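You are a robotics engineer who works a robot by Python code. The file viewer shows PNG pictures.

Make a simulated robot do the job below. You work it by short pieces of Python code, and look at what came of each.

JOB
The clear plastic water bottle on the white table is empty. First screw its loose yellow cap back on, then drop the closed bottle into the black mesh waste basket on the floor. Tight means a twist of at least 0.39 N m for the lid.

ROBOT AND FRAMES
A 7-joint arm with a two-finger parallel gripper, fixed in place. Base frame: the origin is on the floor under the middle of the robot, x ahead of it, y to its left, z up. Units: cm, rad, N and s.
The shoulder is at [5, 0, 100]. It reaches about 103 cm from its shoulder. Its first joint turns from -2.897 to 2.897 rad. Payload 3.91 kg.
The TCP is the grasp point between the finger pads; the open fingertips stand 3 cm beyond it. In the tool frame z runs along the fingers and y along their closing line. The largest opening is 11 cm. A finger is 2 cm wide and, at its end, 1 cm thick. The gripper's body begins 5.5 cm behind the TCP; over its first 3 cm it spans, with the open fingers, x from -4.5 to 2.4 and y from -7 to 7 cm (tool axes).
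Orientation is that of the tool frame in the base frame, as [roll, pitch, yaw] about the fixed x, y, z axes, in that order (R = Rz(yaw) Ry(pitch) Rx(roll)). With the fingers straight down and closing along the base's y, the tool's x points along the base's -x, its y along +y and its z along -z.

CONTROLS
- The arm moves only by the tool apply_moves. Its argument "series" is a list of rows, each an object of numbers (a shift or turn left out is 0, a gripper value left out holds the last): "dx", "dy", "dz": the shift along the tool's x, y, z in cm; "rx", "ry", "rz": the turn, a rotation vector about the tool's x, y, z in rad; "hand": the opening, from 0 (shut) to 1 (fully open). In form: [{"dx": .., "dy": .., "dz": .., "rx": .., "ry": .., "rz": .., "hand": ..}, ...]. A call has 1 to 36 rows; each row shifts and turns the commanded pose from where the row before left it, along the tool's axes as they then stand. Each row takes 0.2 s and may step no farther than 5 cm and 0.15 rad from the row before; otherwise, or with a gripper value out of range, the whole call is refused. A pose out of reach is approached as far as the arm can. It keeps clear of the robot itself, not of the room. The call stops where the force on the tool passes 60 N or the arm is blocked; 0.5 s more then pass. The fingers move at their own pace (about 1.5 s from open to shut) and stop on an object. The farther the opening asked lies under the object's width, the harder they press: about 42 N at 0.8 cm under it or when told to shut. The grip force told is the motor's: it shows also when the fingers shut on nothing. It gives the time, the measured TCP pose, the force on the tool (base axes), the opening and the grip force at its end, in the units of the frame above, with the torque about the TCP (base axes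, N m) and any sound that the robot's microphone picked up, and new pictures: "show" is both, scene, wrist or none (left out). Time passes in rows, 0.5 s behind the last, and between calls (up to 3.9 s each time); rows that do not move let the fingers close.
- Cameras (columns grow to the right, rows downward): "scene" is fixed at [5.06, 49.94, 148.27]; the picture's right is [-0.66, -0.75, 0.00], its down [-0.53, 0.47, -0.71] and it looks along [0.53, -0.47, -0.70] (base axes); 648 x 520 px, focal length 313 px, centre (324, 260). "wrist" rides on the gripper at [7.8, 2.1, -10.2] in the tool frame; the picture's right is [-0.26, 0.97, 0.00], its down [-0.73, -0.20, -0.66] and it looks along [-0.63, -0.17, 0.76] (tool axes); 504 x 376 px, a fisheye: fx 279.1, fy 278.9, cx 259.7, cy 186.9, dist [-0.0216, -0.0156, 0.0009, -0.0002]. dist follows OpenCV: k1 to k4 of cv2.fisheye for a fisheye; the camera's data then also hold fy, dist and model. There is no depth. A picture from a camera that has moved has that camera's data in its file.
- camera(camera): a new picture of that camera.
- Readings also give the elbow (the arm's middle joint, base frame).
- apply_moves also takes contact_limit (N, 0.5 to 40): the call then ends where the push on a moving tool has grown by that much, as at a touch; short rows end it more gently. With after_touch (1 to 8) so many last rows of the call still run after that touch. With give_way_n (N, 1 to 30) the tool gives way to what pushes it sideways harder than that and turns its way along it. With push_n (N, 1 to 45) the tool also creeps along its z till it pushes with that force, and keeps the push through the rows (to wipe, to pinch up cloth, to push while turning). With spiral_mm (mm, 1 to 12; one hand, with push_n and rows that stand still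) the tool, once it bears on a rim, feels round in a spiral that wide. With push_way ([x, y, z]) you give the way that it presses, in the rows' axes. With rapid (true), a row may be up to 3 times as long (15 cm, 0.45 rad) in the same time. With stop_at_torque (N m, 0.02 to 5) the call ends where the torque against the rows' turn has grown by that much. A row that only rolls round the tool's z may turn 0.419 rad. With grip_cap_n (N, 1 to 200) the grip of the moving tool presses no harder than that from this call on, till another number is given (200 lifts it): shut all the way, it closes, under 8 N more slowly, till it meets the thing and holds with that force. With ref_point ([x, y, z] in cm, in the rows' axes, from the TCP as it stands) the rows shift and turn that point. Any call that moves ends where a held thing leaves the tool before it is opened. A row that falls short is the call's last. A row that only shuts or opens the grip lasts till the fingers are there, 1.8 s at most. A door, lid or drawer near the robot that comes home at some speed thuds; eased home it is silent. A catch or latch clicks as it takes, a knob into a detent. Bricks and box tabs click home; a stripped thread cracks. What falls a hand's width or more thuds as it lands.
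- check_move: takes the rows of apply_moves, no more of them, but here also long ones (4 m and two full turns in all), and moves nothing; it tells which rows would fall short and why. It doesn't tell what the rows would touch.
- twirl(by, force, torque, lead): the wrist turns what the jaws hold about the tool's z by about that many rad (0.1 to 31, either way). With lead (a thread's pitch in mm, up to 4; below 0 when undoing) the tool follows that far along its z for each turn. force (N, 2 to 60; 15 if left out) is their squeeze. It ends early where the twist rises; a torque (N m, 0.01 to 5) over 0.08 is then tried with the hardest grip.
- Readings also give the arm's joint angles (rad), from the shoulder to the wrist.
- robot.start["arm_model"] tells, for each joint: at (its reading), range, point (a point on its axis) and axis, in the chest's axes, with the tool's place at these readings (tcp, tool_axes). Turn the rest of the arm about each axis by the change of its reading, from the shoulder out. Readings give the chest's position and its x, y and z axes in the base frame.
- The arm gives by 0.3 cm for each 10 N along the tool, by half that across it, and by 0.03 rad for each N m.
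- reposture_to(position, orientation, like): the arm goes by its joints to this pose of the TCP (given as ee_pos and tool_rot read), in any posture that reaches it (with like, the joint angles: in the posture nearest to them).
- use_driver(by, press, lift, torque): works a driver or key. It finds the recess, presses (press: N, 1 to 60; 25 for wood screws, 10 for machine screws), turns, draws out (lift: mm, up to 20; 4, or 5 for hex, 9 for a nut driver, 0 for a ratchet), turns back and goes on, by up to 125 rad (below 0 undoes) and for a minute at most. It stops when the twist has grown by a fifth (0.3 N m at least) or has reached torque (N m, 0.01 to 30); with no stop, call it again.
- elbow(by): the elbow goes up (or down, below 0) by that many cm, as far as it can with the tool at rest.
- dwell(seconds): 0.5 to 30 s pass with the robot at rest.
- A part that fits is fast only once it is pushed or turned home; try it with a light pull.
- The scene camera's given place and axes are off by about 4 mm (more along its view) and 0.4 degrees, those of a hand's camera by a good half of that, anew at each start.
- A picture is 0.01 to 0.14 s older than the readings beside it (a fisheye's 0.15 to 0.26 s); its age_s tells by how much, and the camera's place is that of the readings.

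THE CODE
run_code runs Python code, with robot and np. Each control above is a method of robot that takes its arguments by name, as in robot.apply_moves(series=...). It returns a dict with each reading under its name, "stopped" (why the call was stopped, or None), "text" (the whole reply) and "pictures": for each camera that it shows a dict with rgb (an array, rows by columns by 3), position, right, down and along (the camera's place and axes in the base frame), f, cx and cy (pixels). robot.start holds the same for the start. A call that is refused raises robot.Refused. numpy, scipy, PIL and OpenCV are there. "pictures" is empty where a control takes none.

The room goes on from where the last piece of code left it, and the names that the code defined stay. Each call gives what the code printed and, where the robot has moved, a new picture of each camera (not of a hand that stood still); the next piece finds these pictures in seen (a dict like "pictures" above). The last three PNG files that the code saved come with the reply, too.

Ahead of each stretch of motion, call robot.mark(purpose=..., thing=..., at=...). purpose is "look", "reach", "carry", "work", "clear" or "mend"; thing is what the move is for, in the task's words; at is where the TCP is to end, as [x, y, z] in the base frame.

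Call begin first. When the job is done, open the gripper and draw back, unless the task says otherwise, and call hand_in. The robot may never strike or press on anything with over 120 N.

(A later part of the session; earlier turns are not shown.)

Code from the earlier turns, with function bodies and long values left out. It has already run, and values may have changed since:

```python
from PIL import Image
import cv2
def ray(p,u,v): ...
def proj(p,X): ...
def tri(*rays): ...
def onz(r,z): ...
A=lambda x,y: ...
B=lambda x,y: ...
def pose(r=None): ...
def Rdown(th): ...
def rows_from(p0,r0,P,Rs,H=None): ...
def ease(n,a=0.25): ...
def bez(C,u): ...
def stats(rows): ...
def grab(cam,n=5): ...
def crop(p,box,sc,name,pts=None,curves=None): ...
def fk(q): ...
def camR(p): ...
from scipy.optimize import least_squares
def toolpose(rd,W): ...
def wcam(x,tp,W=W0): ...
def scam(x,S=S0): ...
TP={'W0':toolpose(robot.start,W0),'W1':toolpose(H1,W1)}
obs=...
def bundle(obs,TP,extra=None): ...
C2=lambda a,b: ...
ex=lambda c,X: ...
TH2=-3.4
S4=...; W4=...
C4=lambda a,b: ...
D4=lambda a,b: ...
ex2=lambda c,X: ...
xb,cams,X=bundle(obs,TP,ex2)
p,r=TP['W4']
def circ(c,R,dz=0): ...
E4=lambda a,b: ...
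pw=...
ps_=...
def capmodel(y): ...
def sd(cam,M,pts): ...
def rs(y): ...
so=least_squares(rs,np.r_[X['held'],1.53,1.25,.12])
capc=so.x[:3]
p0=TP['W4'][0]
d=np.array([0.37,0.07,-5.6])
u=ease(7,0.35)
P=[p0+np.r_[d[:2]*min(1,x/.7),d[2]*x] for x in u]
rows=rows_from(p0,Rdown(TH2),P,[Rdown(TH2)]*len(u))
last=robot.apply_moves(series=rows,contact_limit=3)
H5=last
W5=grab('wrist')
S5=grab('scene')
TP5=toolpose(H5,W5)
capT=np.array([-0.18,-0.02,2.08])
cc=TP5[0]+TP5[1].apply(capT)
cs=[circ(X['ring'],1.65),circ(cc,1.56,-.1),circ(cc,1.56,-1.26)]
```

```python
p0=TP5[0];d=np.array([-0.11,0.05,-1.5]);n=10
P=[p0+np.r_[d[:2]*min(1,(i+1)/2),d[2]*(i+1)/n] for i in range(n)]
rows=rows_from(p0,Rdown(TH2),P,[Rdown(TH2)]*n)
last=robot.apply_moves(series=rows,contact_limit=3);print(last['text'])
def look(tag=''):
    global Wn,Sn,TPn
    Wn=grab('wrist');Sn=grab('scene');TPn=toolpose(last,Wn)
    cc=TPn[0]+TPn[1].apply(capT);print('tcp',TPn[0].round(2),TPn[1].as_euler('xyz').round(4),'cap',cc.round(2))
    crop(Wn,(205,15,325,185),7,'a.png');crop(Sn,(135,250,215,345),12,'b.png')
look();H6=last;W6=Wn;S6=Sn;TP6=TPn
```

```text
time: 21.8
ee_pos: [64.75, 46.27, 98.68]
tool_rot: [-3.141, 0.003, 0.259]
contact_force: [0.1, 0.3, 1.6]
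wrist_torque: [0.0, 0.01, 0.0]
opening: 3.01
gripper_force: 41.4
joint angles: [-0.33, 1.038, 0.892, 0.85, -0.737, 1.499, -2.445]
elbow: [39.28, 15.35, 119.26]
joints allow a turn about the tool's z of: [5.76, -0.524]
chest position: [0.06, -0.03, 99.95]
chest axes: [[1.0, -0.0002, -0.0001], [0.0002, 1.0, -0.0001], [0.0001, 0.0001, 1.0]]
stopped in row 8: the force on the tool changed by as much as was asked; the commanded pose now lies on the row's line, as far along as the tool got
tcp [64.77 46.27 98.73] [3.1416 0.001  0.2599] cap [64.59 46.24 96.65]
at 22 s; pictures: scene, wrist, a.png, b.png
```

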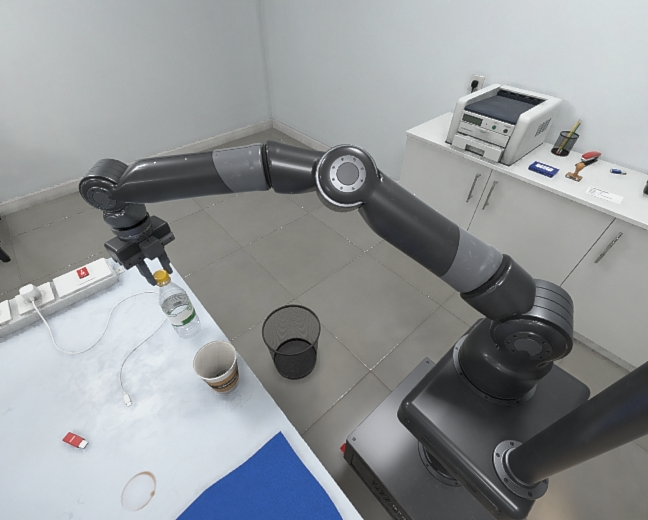

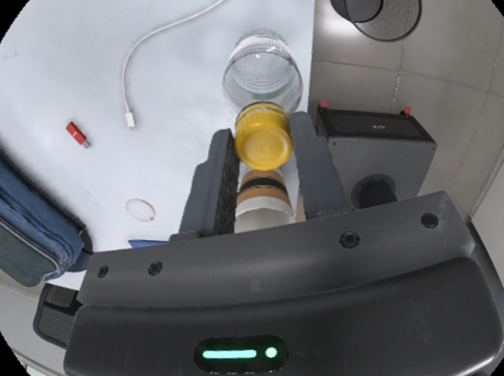

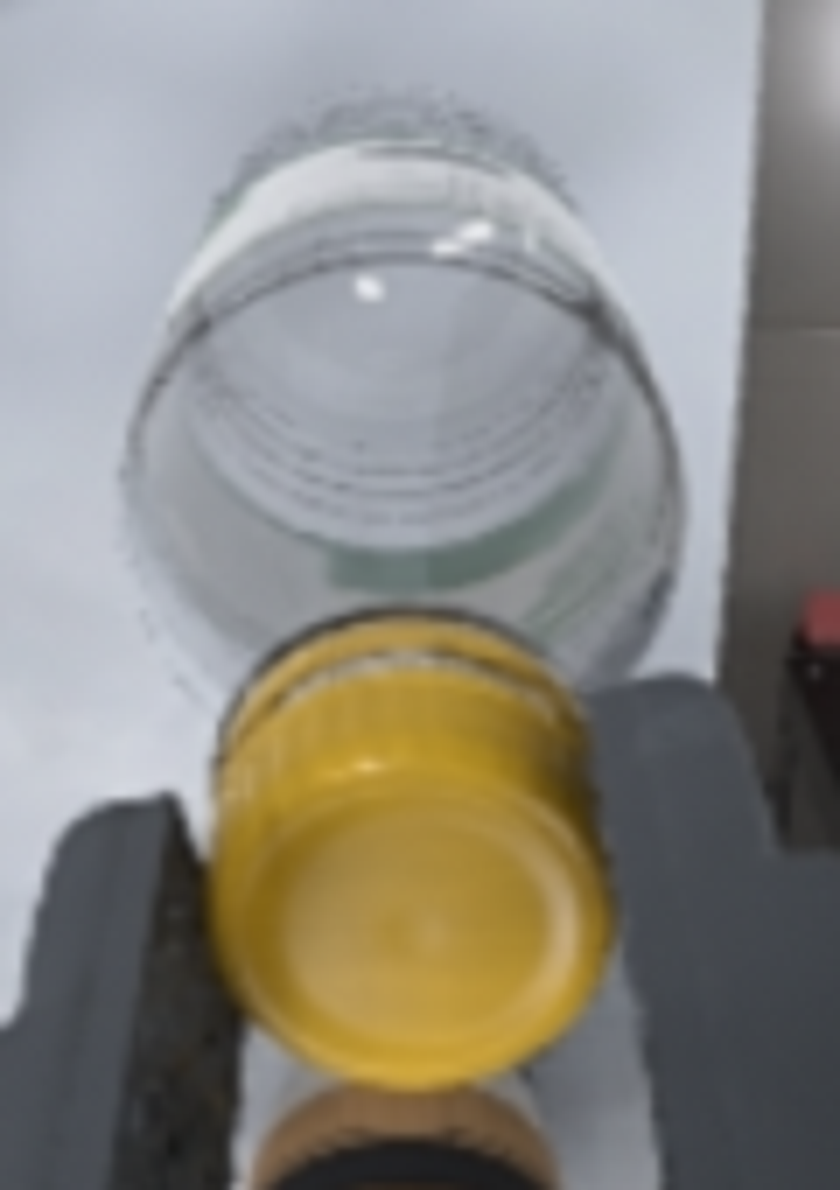

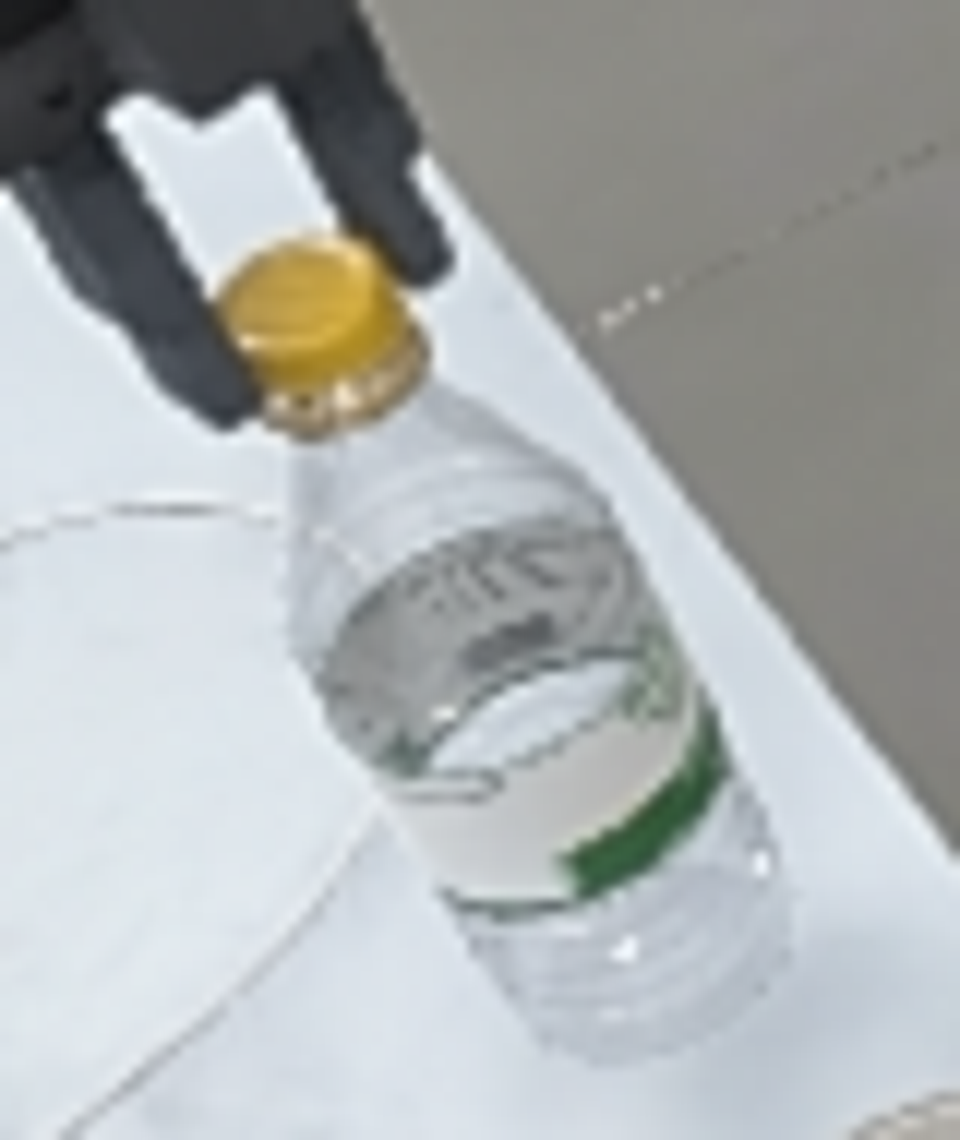

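```python
robot.mark(purpose='work',thing='yellow cap',at=[64.7,46.2,98.4])
REF=[-0.17,-0.02,2.7]
rows=[dict(rz=0.05),dict(rz=0.1)]+[dict(rz=0.149)]*18
last=robot.apply_moves(series=rows,push_n=12,stop_at_torque=0.2,ref_point=REF);print(last['text'])
look()
```

```text
time: 26.5
ee_pos: [64.47, 46.12, 98.52]
tool_rot: [-3.138, 0.007, -2.574]
contact_force: [-0.3, -1.0, 10.6]
wrist_torque: [0.0, -0.07, -0.01]
opening: 3.01
gripper_force: 42.3
joint angles: [-0.503, 0.913, 0.375, 0.887, -0.305, 1.377, 0.229]
elbow: [35.39, 18.27, 122.61]
joints allow a turn about the tool's z of: [2.967, -3.491]
chest position: [0.03, -0.05, 99.95]
chest axes: [[1.0, -0.0002, 0.0003], [0.0002, 1.0, 0.0002], [-0.0003, -0.0002, 1.0]]
tcp [64.43 46.15 98.53] [-3.1382  0.0077 -2.573 ] cap [64.61 46.23 96.45]
at 26 s; pictures: scene, wrist, a.png, b.png
```

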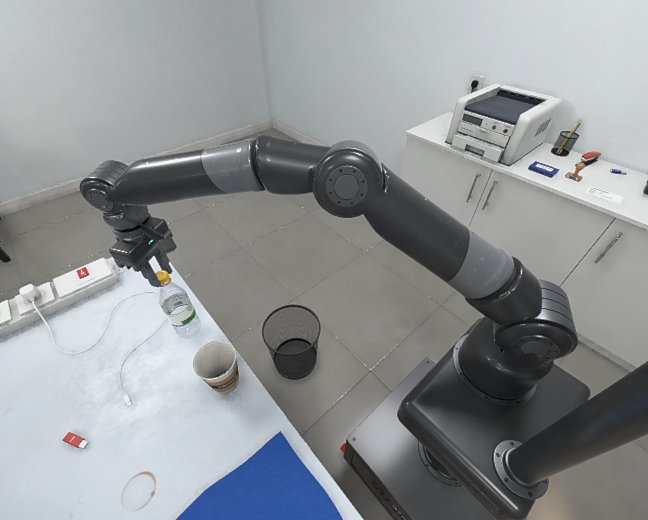

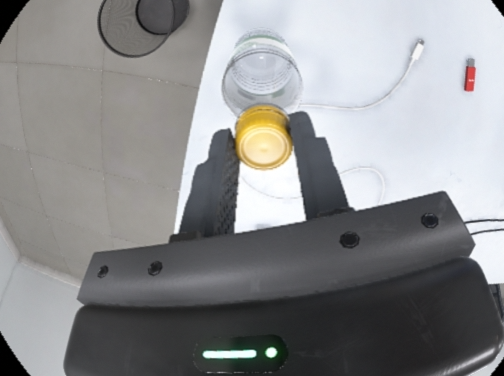

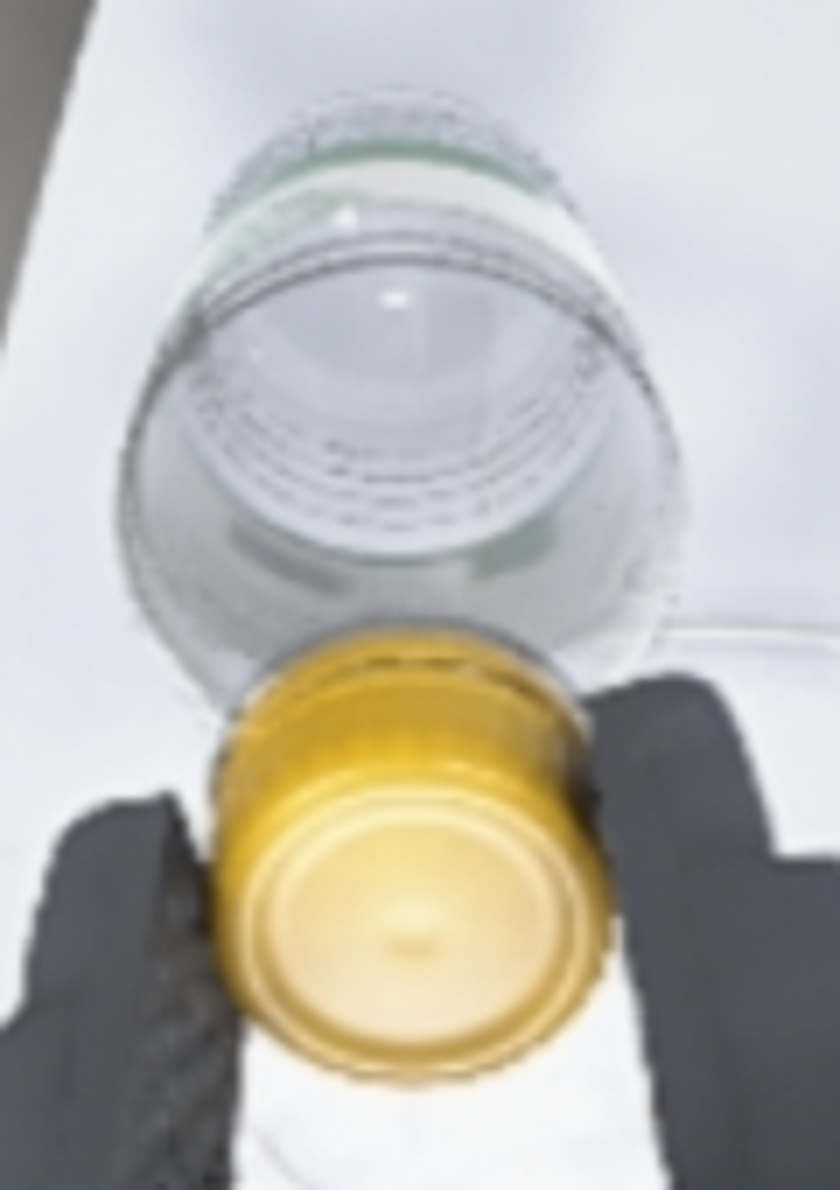

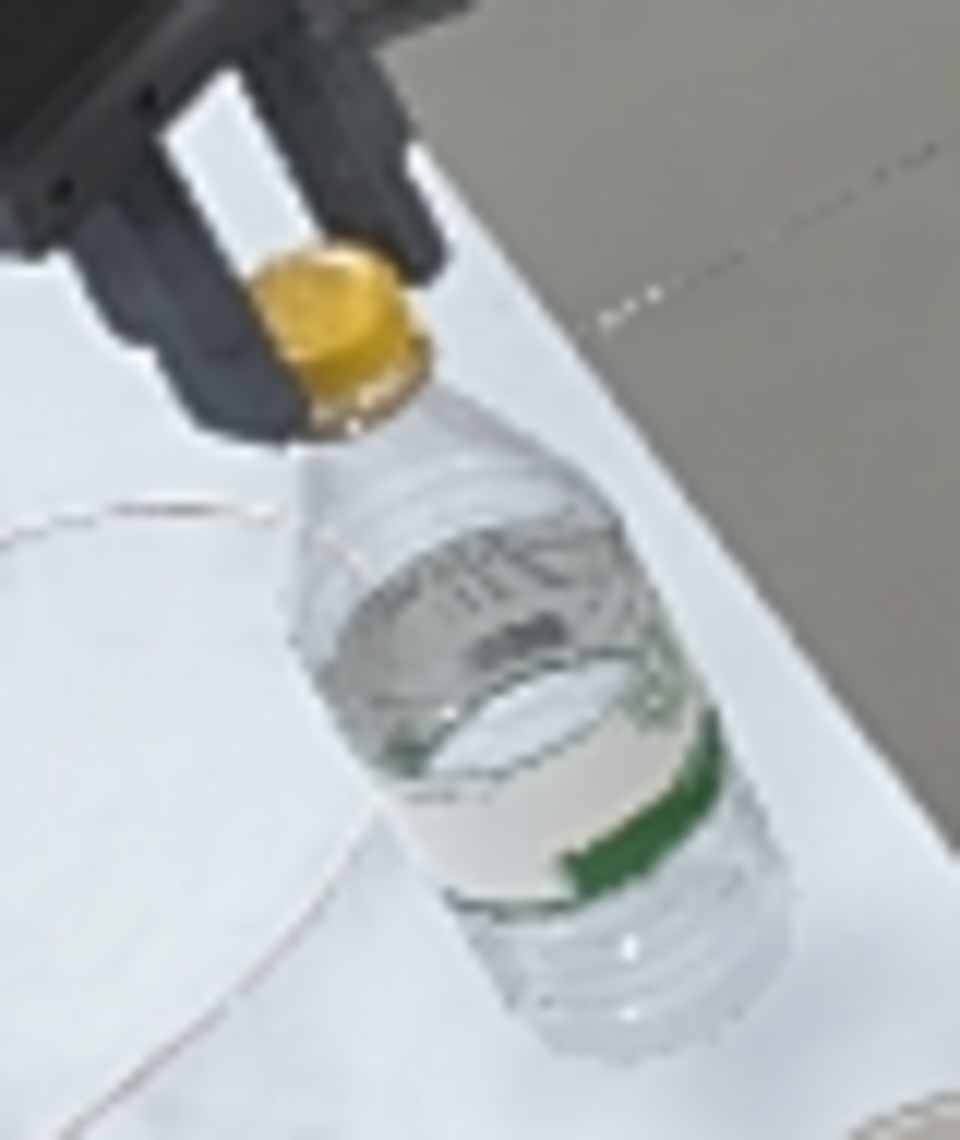

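```python
H7=last;S7=Sn;W7=Wn
rows=[dict(rz=0.06)]+[dict(rz=0.12)]*19
last=robot.apply_moves(series=rows,push_n=24,stop_at_torque=0.18,ref_point=REF);print(last['text'])
look()
```

```text
time: 30.0
ee_pos: [64.39, 46.27, 98.46]
tool_rot: [3.138, 0.003, 2.112]
contact_force: [0.4, 0.3, 2.3]
wrist_torque: [0.0, 0.02, 0.01]
opening: 3.01
gripper_force: 41.6
joint angles: [-0.639, 0.899, 0.058, 0.871, -0.051, 1.368, 1.714]
elbow: [33.18, 21.52, 123.13]
joints allow a turn about the tool's z of: [1.396, -5.061]
chest position: [0.05, -0.03, 99.95]
chest axes: [[1.0, -0.0002, 0.0], [0.0002, 1.0, 0.0], [0.0, 0.0, 1.0]]
stopped in row 16: the torque grew by the amount asked; the commanded pose is now the measured one
tcp [64.45 46.36 98.49] [3.1371 0.0037 2.1128] cap [64.54 46.19 96.41]
at 30 s; pictures: scene, wrist, a.png, b.png
```

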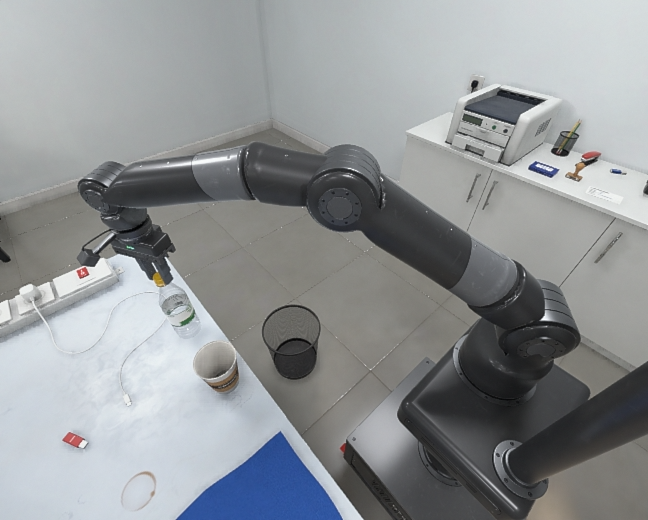

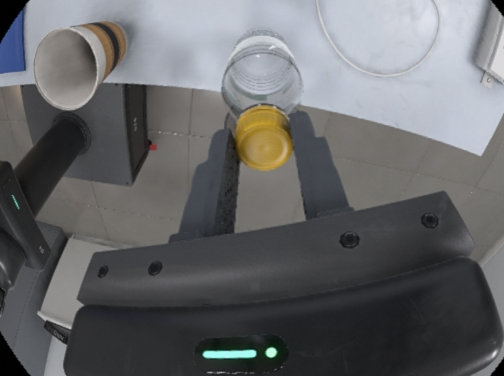

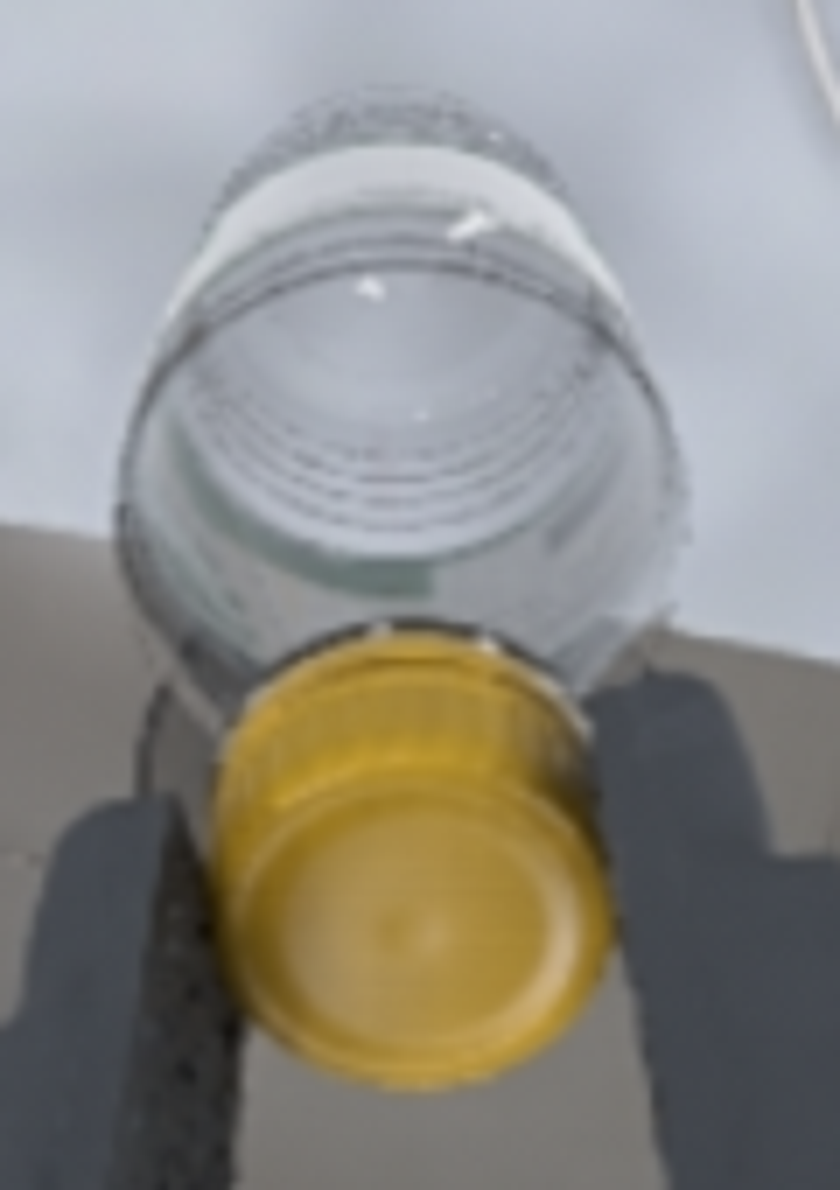

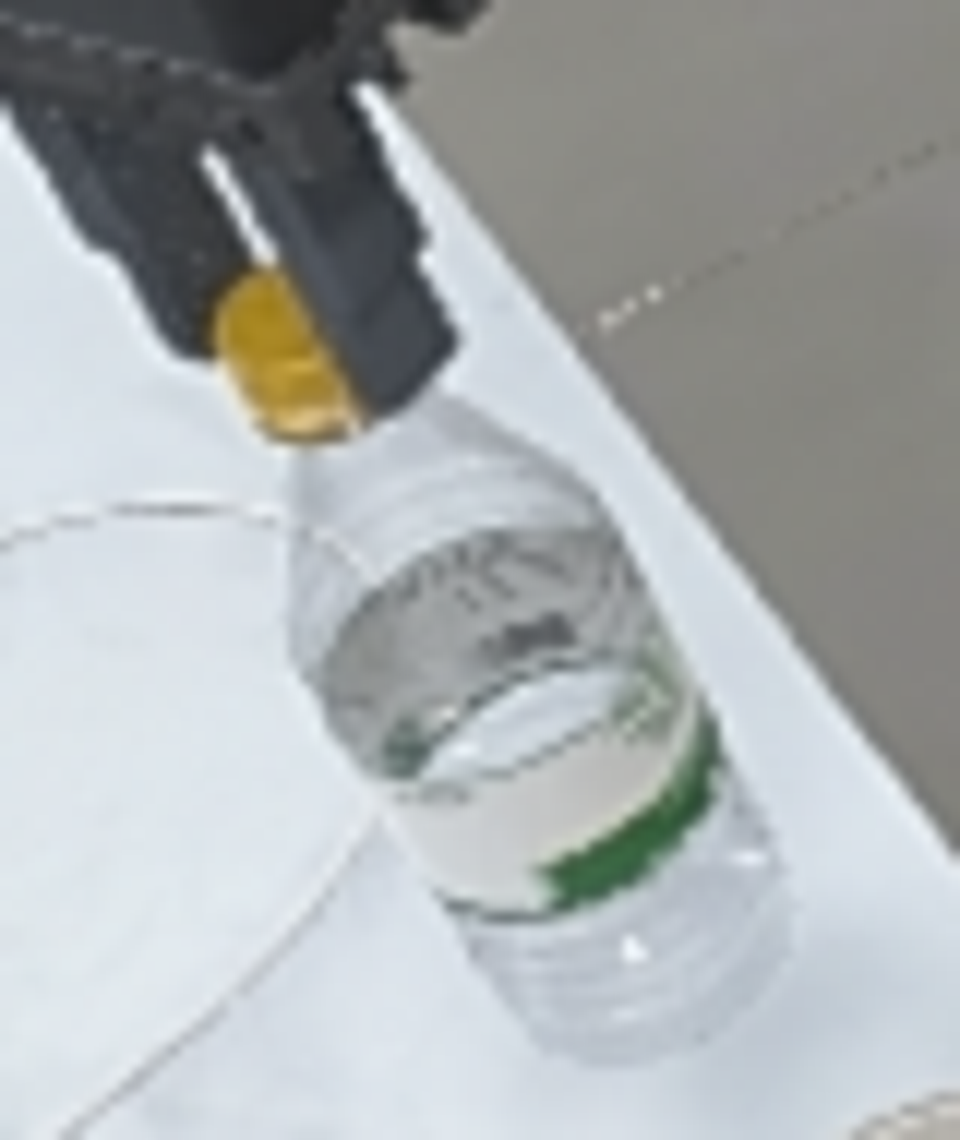

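```python
H8=last;S8=Sn;W8=Wn
rows=[{}]*5+[dict(rz=0.025)]*12
last=robot.apply_moves(series=rows,push_n=38,stop_at_torque=0.52,ref_point=REF);print(last['text'])
look()
```

```text
time: 34.9
ee_pos: [64.68, 46.3, 98.41]
tool_rot: [3.129, 0.0, 1.825]
contact_force: [-0.4, -0.1, 39.2]
wrist_torque: [-0.2, 0.35, 0.23]
opening: 3.01
gripper_force: 41.8
joint angles: [-0.661, 0.901, -0.002, 0.871, -0.003, 1.36, 1.977]
elbow: [32.95, 21.43, 123.21]
joints allow a turn about the tool's z of: [1.222, -5.411]
chest position: [-0.07, -0.0, 99.87]
chest axes: [[1.0, -0.0002, 0.0008], [0.0002, 1.0, 0.0006], [-0.0008, -0.0006, 1.0]]
tcp [64.68 46.32 98.4 ] [3.1294 0.0002 1.8255] cap [64.73 46.15 96.32]
at 35 s; pictures: scene, wrist, a.png, b.png
```

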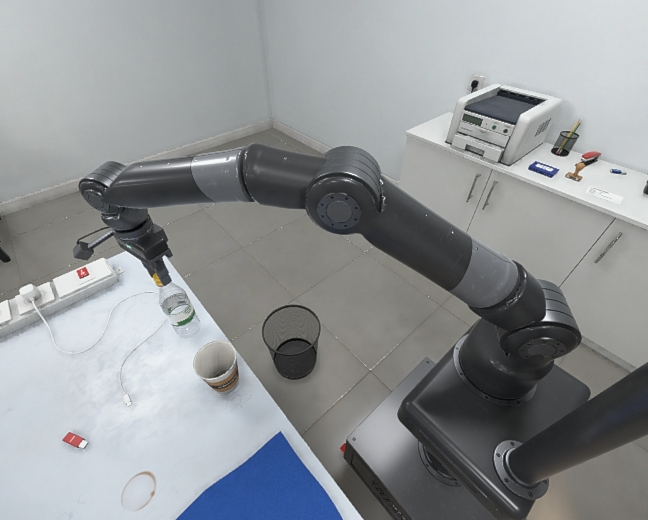

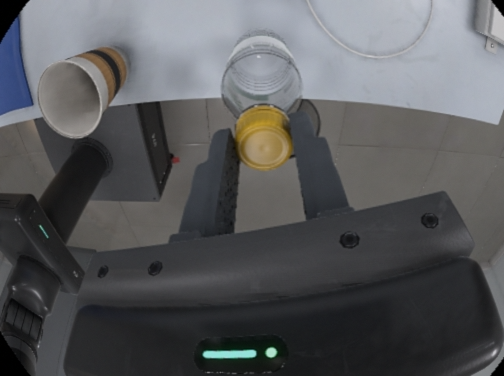

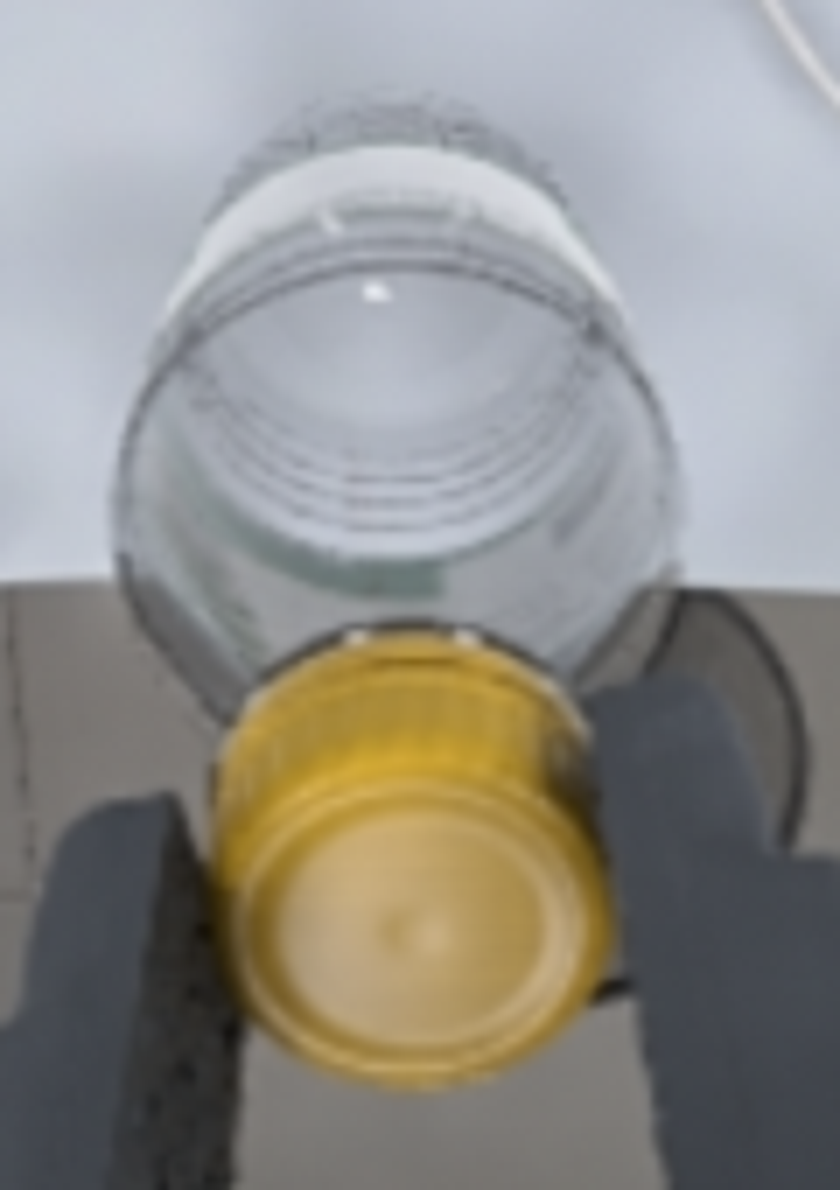

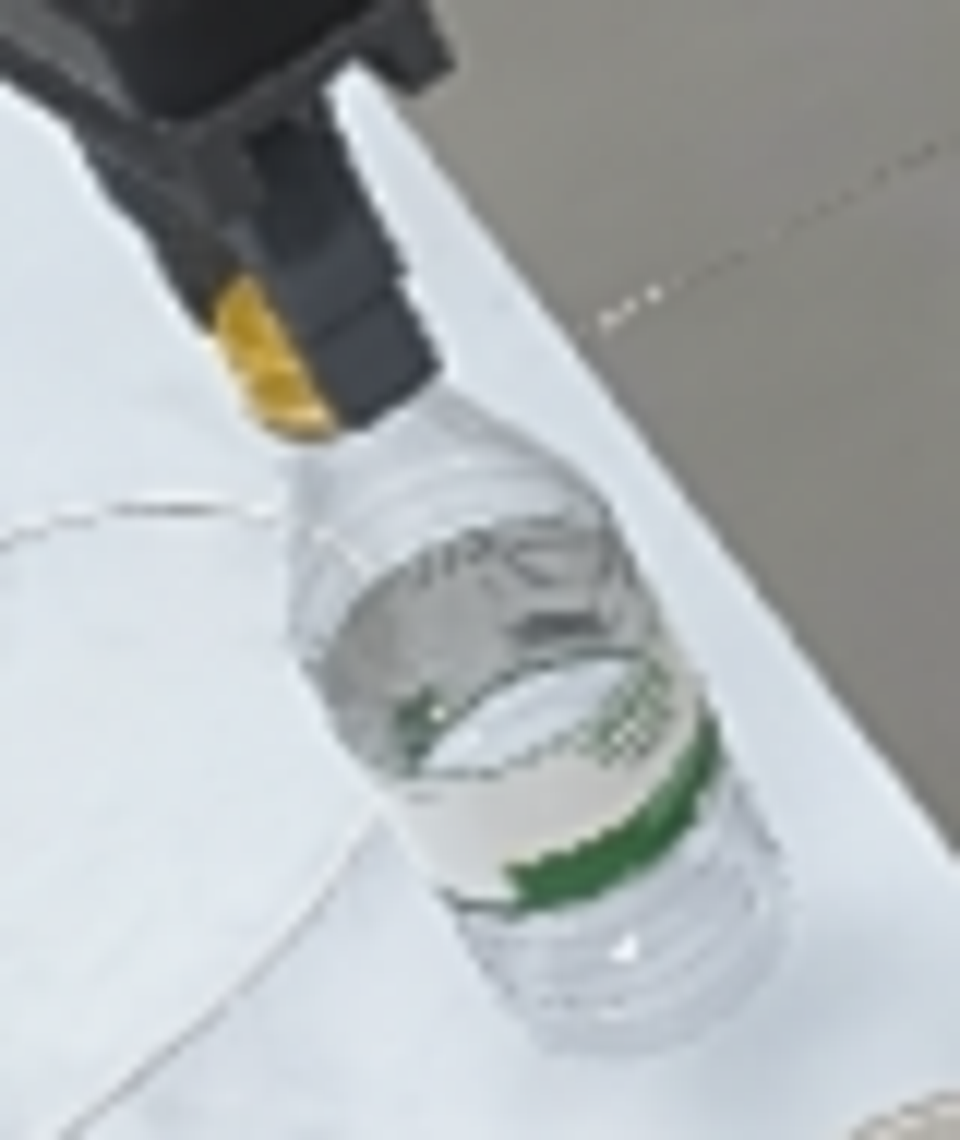

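```python
H9=last;S9=Sn;W9=Wn
last=robot.dwell(seconds=0.5);print(last['text']);print([k for k in last])
```

```text
time: 35.4
ee_pos: [64.59, 46.38, 98.44]
tool_rot: [3.131, 0.004, 1.818]
contact_force: [0.2, 0.2, 38.7]
mean force: [-0.49, -0.2, 38.6]
wrist_torque: [-0.13, 0.2, 0.11]
opening: 3.01
gripper_force: 41.8
joint angles: [-0.665, 0.904, -0.003, 0.866, -0.003, 1.365, 1.988]
elbow: [32.97, 21.96, 122.79]
chest position: [-0.07, -0.0, 99.87]
chest axes: [[1.0, -0.0002, 0.0008], [0.0002, 1.0, 0.0006], [-0.0008, -0.0006, 1.0]]
['stopped', 'text', 'time', 'ee_pos', 'tool_rot', 'contact_force', 'mean force', 'wrist_torque', 'opening', 'gripper_force', 'joint angles', 'elbow', 'chest position', 'chest axes', 'pictures']
at 35 s; pictures: scene, wrist
```

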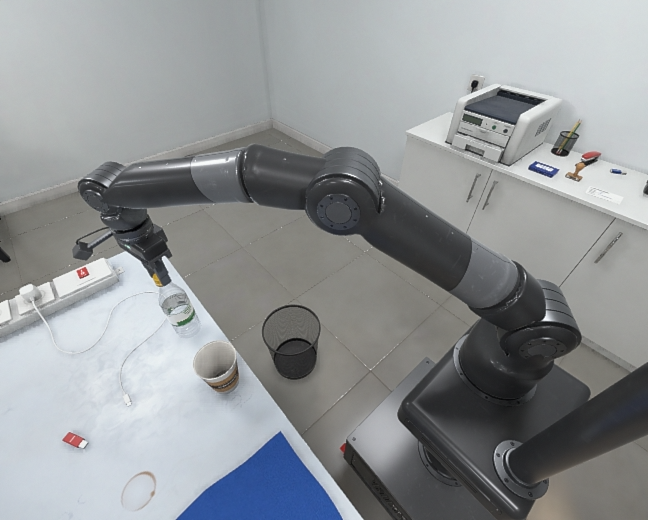

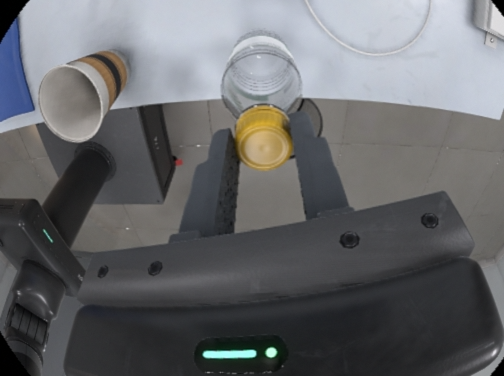

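```python
robot.mark(purpose='work',thing='yellow cap',at=[64.6,46.3,98.4])
last=robot.apply_moves(series=[dict(dz=0.1)]*4);print(last['text'])
look()
```

```text
time: 36.5
ee_pos: [64.61, 46.28, 98.29]
tool_rot: [3.132, 0.002, 1.814]
contact_force: [-0.4, -0.2, 45.8]
wrist_torque: [-0.18, 0.27, 0.01]
opening: 3.01
gripper_force: 42.2
joint angles: [-0.665, 0.906, -0.005, 0.864, -0.002, 1.365, 1.99]
elbow: [33.1, 21.96, 122.88]
joints allow a turn about the tool's z of: [1.222, -5.411]
chest position: [-0.08, -0.01, 99.87]
chest axes: [[1.0, -0.0002, 0.001], [0.0002, 1.0, 0.0007], [-0.001, -0.0007, 1.0]]
tcp [64.67 46.39 98.31] [3.1322 0.0018 1.8139] cap [64.71 46.22 96.23]
at 37 s; pictures: scene, wrist, a.png, b.png
```

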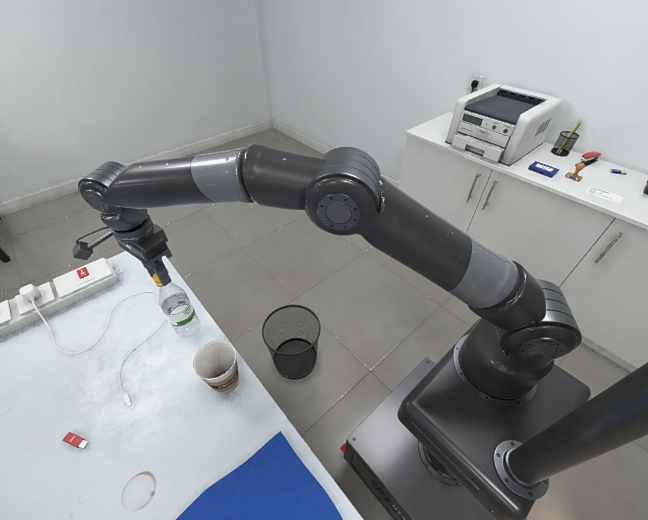

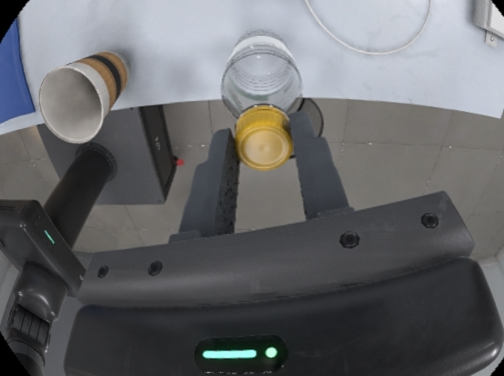

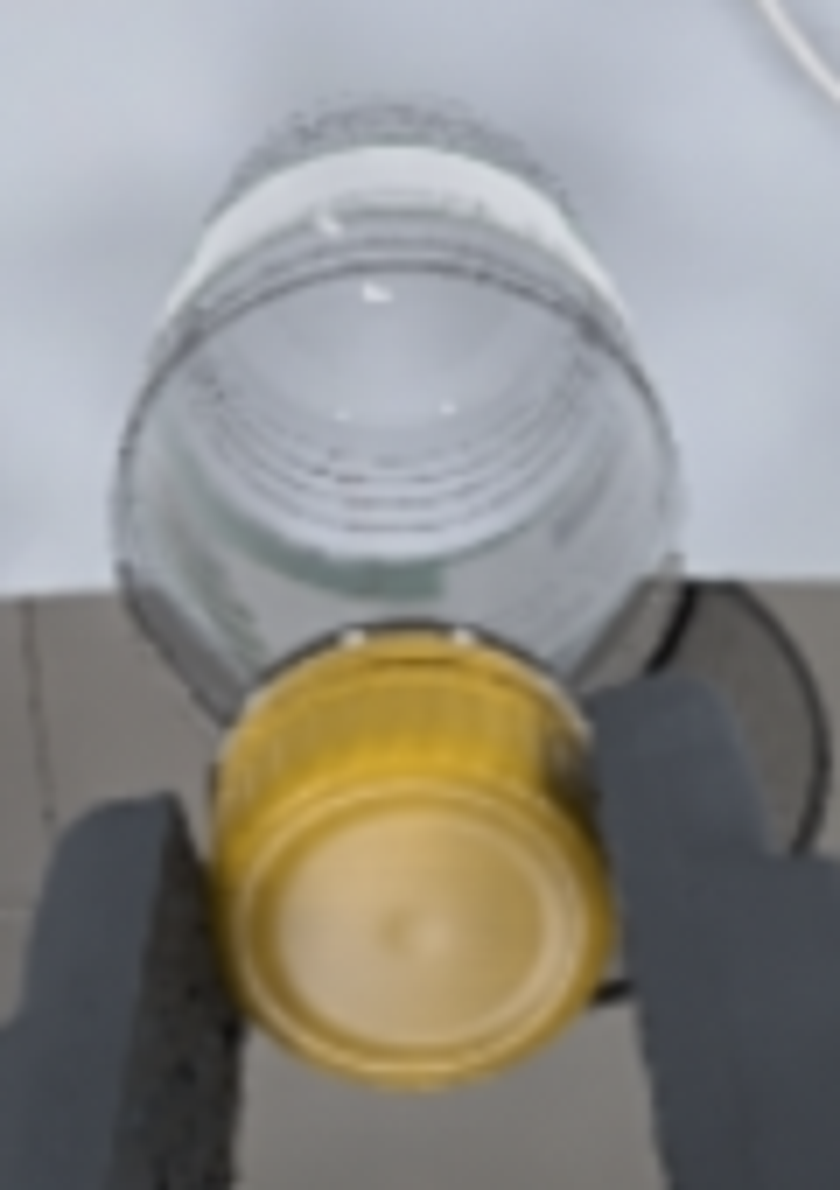

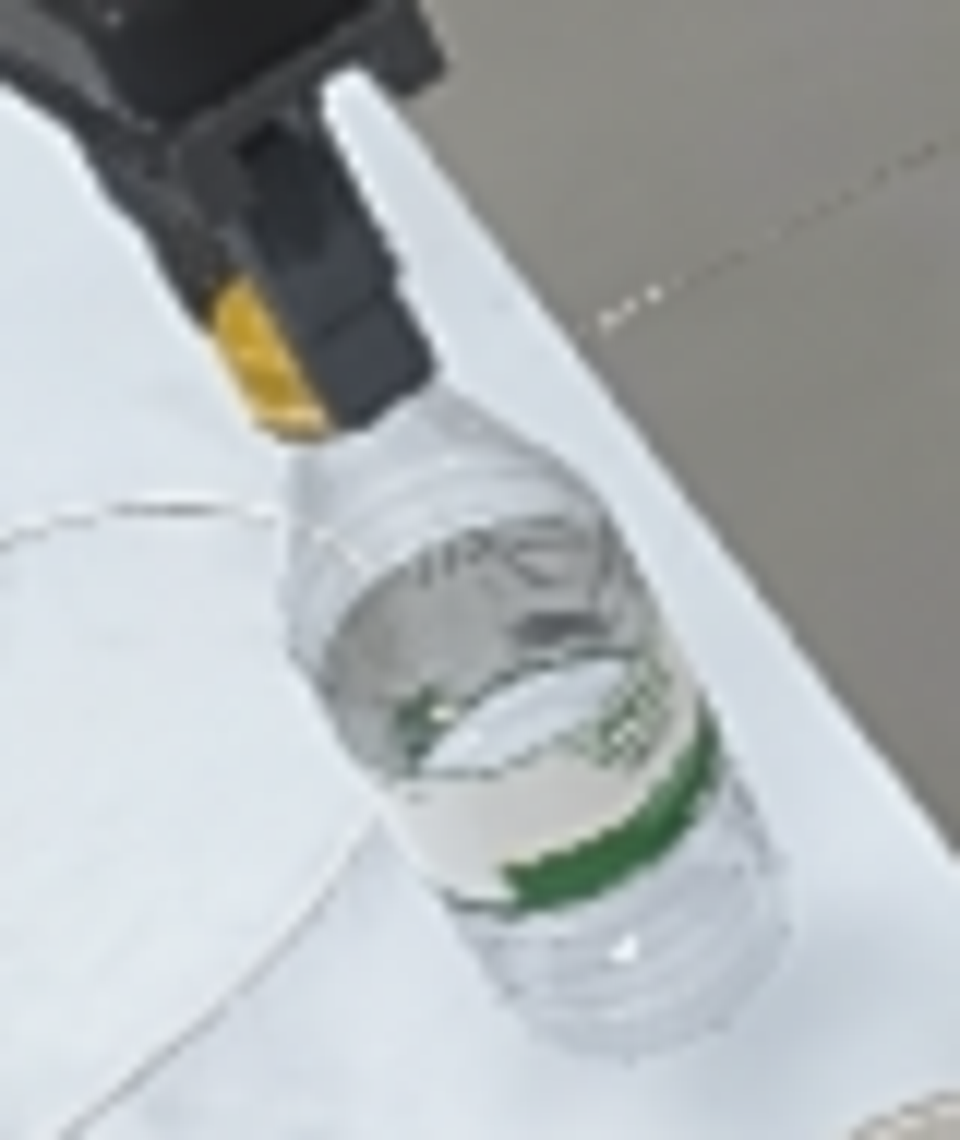

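```python
H10=last;S10=Sn;W10=Wn
rows=[dict(dz=0.15)]*3+[dict(rz=0.03)]*8
last=robot.apply_moves(series=rows,stop_at_torque=0.45,ref_point=REF);print(last['text'])
look()
```

```text
time: 40.4
ee_pos: [64.68, 46.25, 98.41]
tool_rot: [3.124, -0.006, 1.581]
contact_force: [-0.5, 0.6, 53.0]
wrist_torque: [-0.1, 0.13, 0.2]
opening: 3.02
gripper_force: 42.5
joint angles: [-0.682, 0.902, -0.051, 0.873, 0.035, 1.351, 2.204]
elbow: [32.69, 22.28, 123.09]
joints allow a turn about the tool's z of: [0.873, -5.585]
chest position: [-0.09, -0.02, 99.87]
chest axes: [[1.0, -0.0002, 0.0012], [0.0002, 1.0, 0.0008], [-0.0012, -0.0008, 1.0]]
tcp [64.77 46.29 98.37] [ 3.1244 -0.0063  1.581 ] cap [64.79 46.13 96.29]
at 40 s; pictures: scene, wrist, a.png, b.png
```

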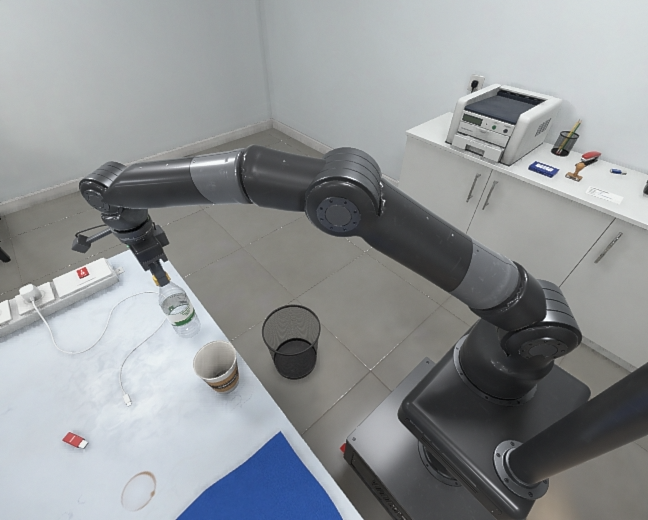

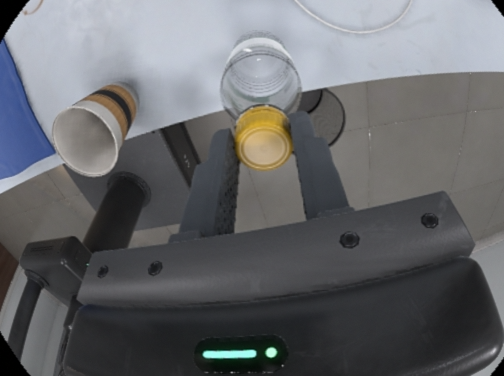

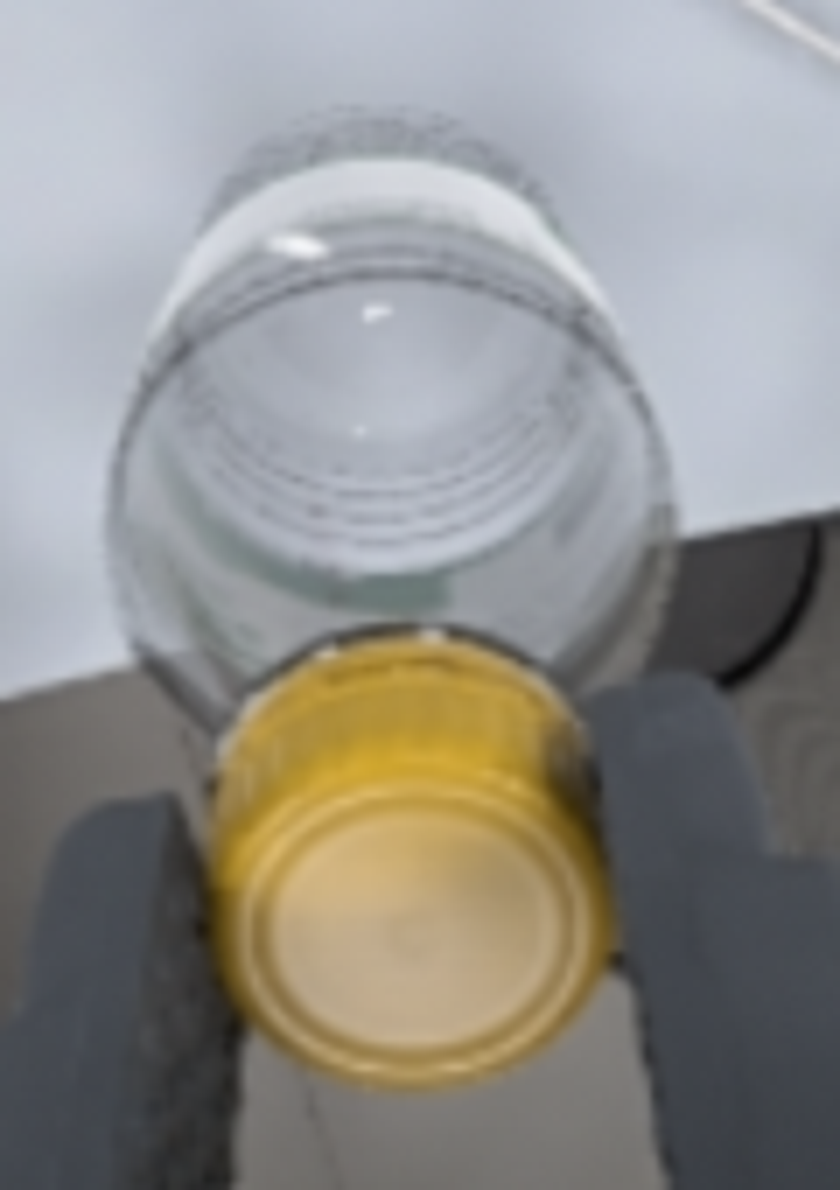

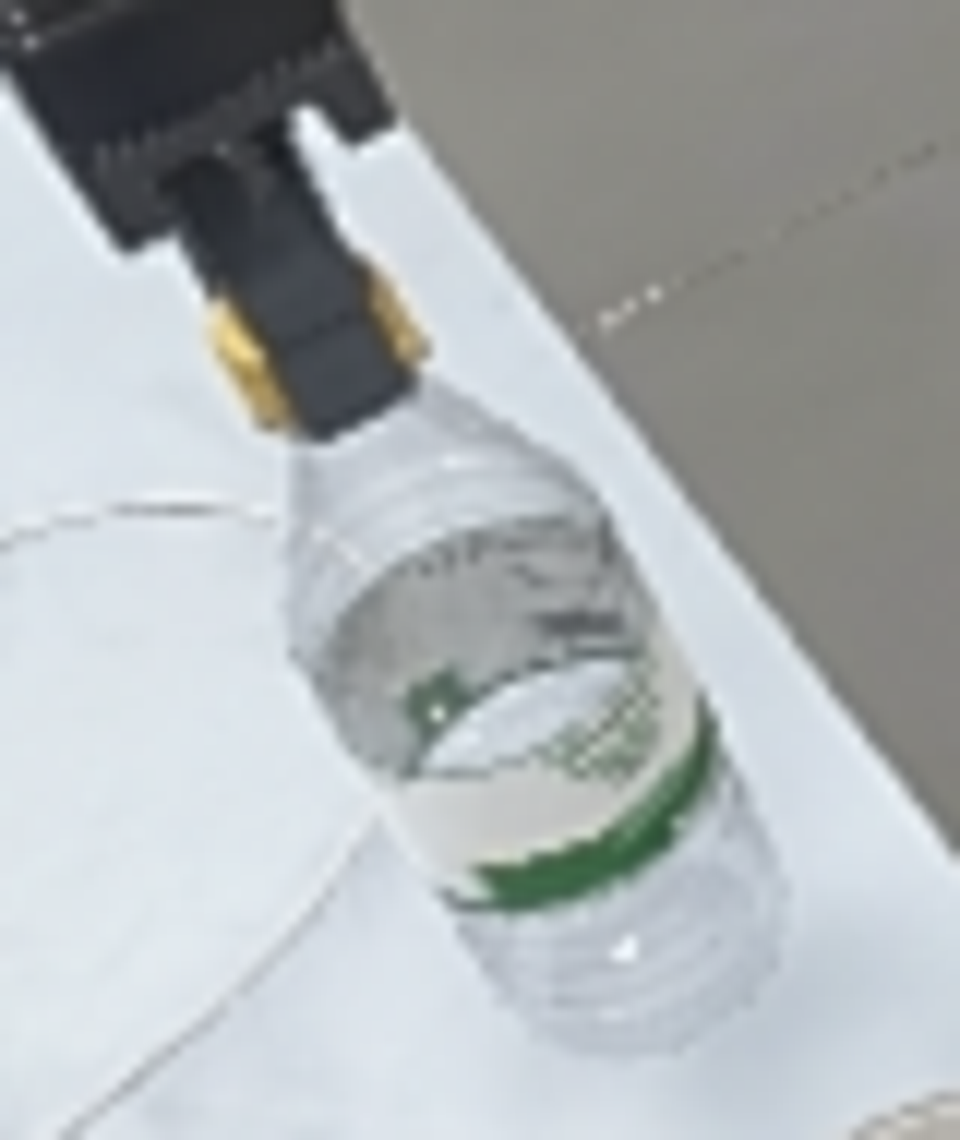

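```python
H11=last;S11=Sn;W11=Wn
def topview(W,rd,z,box,sc=10):
    c=wcam(xb,toolpose(rd,W))
    xs=np.arange(box[0],box[1],1/sc);ys=np.arange(box[2],box[3],1/sc)
    G=np.stack(np.meshgrid(xs,ys),-1).reshape(-1,2);uv=proj(c,np.c_[G,np.full(len(G),z)]).reshape(len(ys),len(xs),2).astype(np.float32)
    return cv2.remap(W['rgb'],uv[...,0],uv[...,1],cv2.INTER_CUBIC)
ims=[]
for n,W,rd in(('8',W8,H8),('9',W9,H9),('10',W10,H10),('11',W11,H11)):
    t=topview(W,rd,75,(52,100,37,43));ims.append(t)
    g=t.astype(float)[...,2]
    cols=[i for i in list(range(0,50))+list(range(260,470))]
    e=[]
    for i in cols:
        dg=np.abs(np.diff(g[:,i]));k=dg.argmax();lo=max(k-3,0);w=dg[lo:k+4];e.append(37+(np.sum(w*np.arange(lo,lo+len(w)))/w.sum()+.5)/10)
    co=np.polyfit(52+np.array(cols)/10-64.7,e,1)
    print(n,W['age_s'],'edge slope',co.round(4),rd['tool_rot'],rd['wrist_torque'])
Image.fromarray(np.vstack(ims)).resize((1440,720)).save('a.png')
ims=[]
for W in (W8,W9,W10,W11):
    a=np.array(Image.fromarray(W['rgb']).crop((225,75,305,175)).resize((480,600),Image.BICUBIC));ims.append(a)
Image.fromarray(np.vstack([np.hstack(ims[:2]),np.hstack(ims[2:])])).save('b.png')
Image.fromarray(W4['rgb']).resize((1260,940),Image.BICUBIC).save('c.png')
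```

```text
8 0.255 edge slope [ 0.0415 40.3595] [3.138, 0.003, 2.112] [0.0, 0.02, 0.01]
9 0.231 edge slope [-0.0201 40.2118] [3.129, 0.0, 1.825] [-0.2, 0.35, 0.23]
10 0.247 edge slope [ 0.002  40.2392] [3.132, 0.002, 1.814] [-0.18, 0.27, 0.01]
11 0.245 edge slope [-0.0064 40.0483] [3.124, -0.006, 1.581] [-0.1, 0.13, 0.2]
at 40 s; pictures: a.png, b.png, c.png
```

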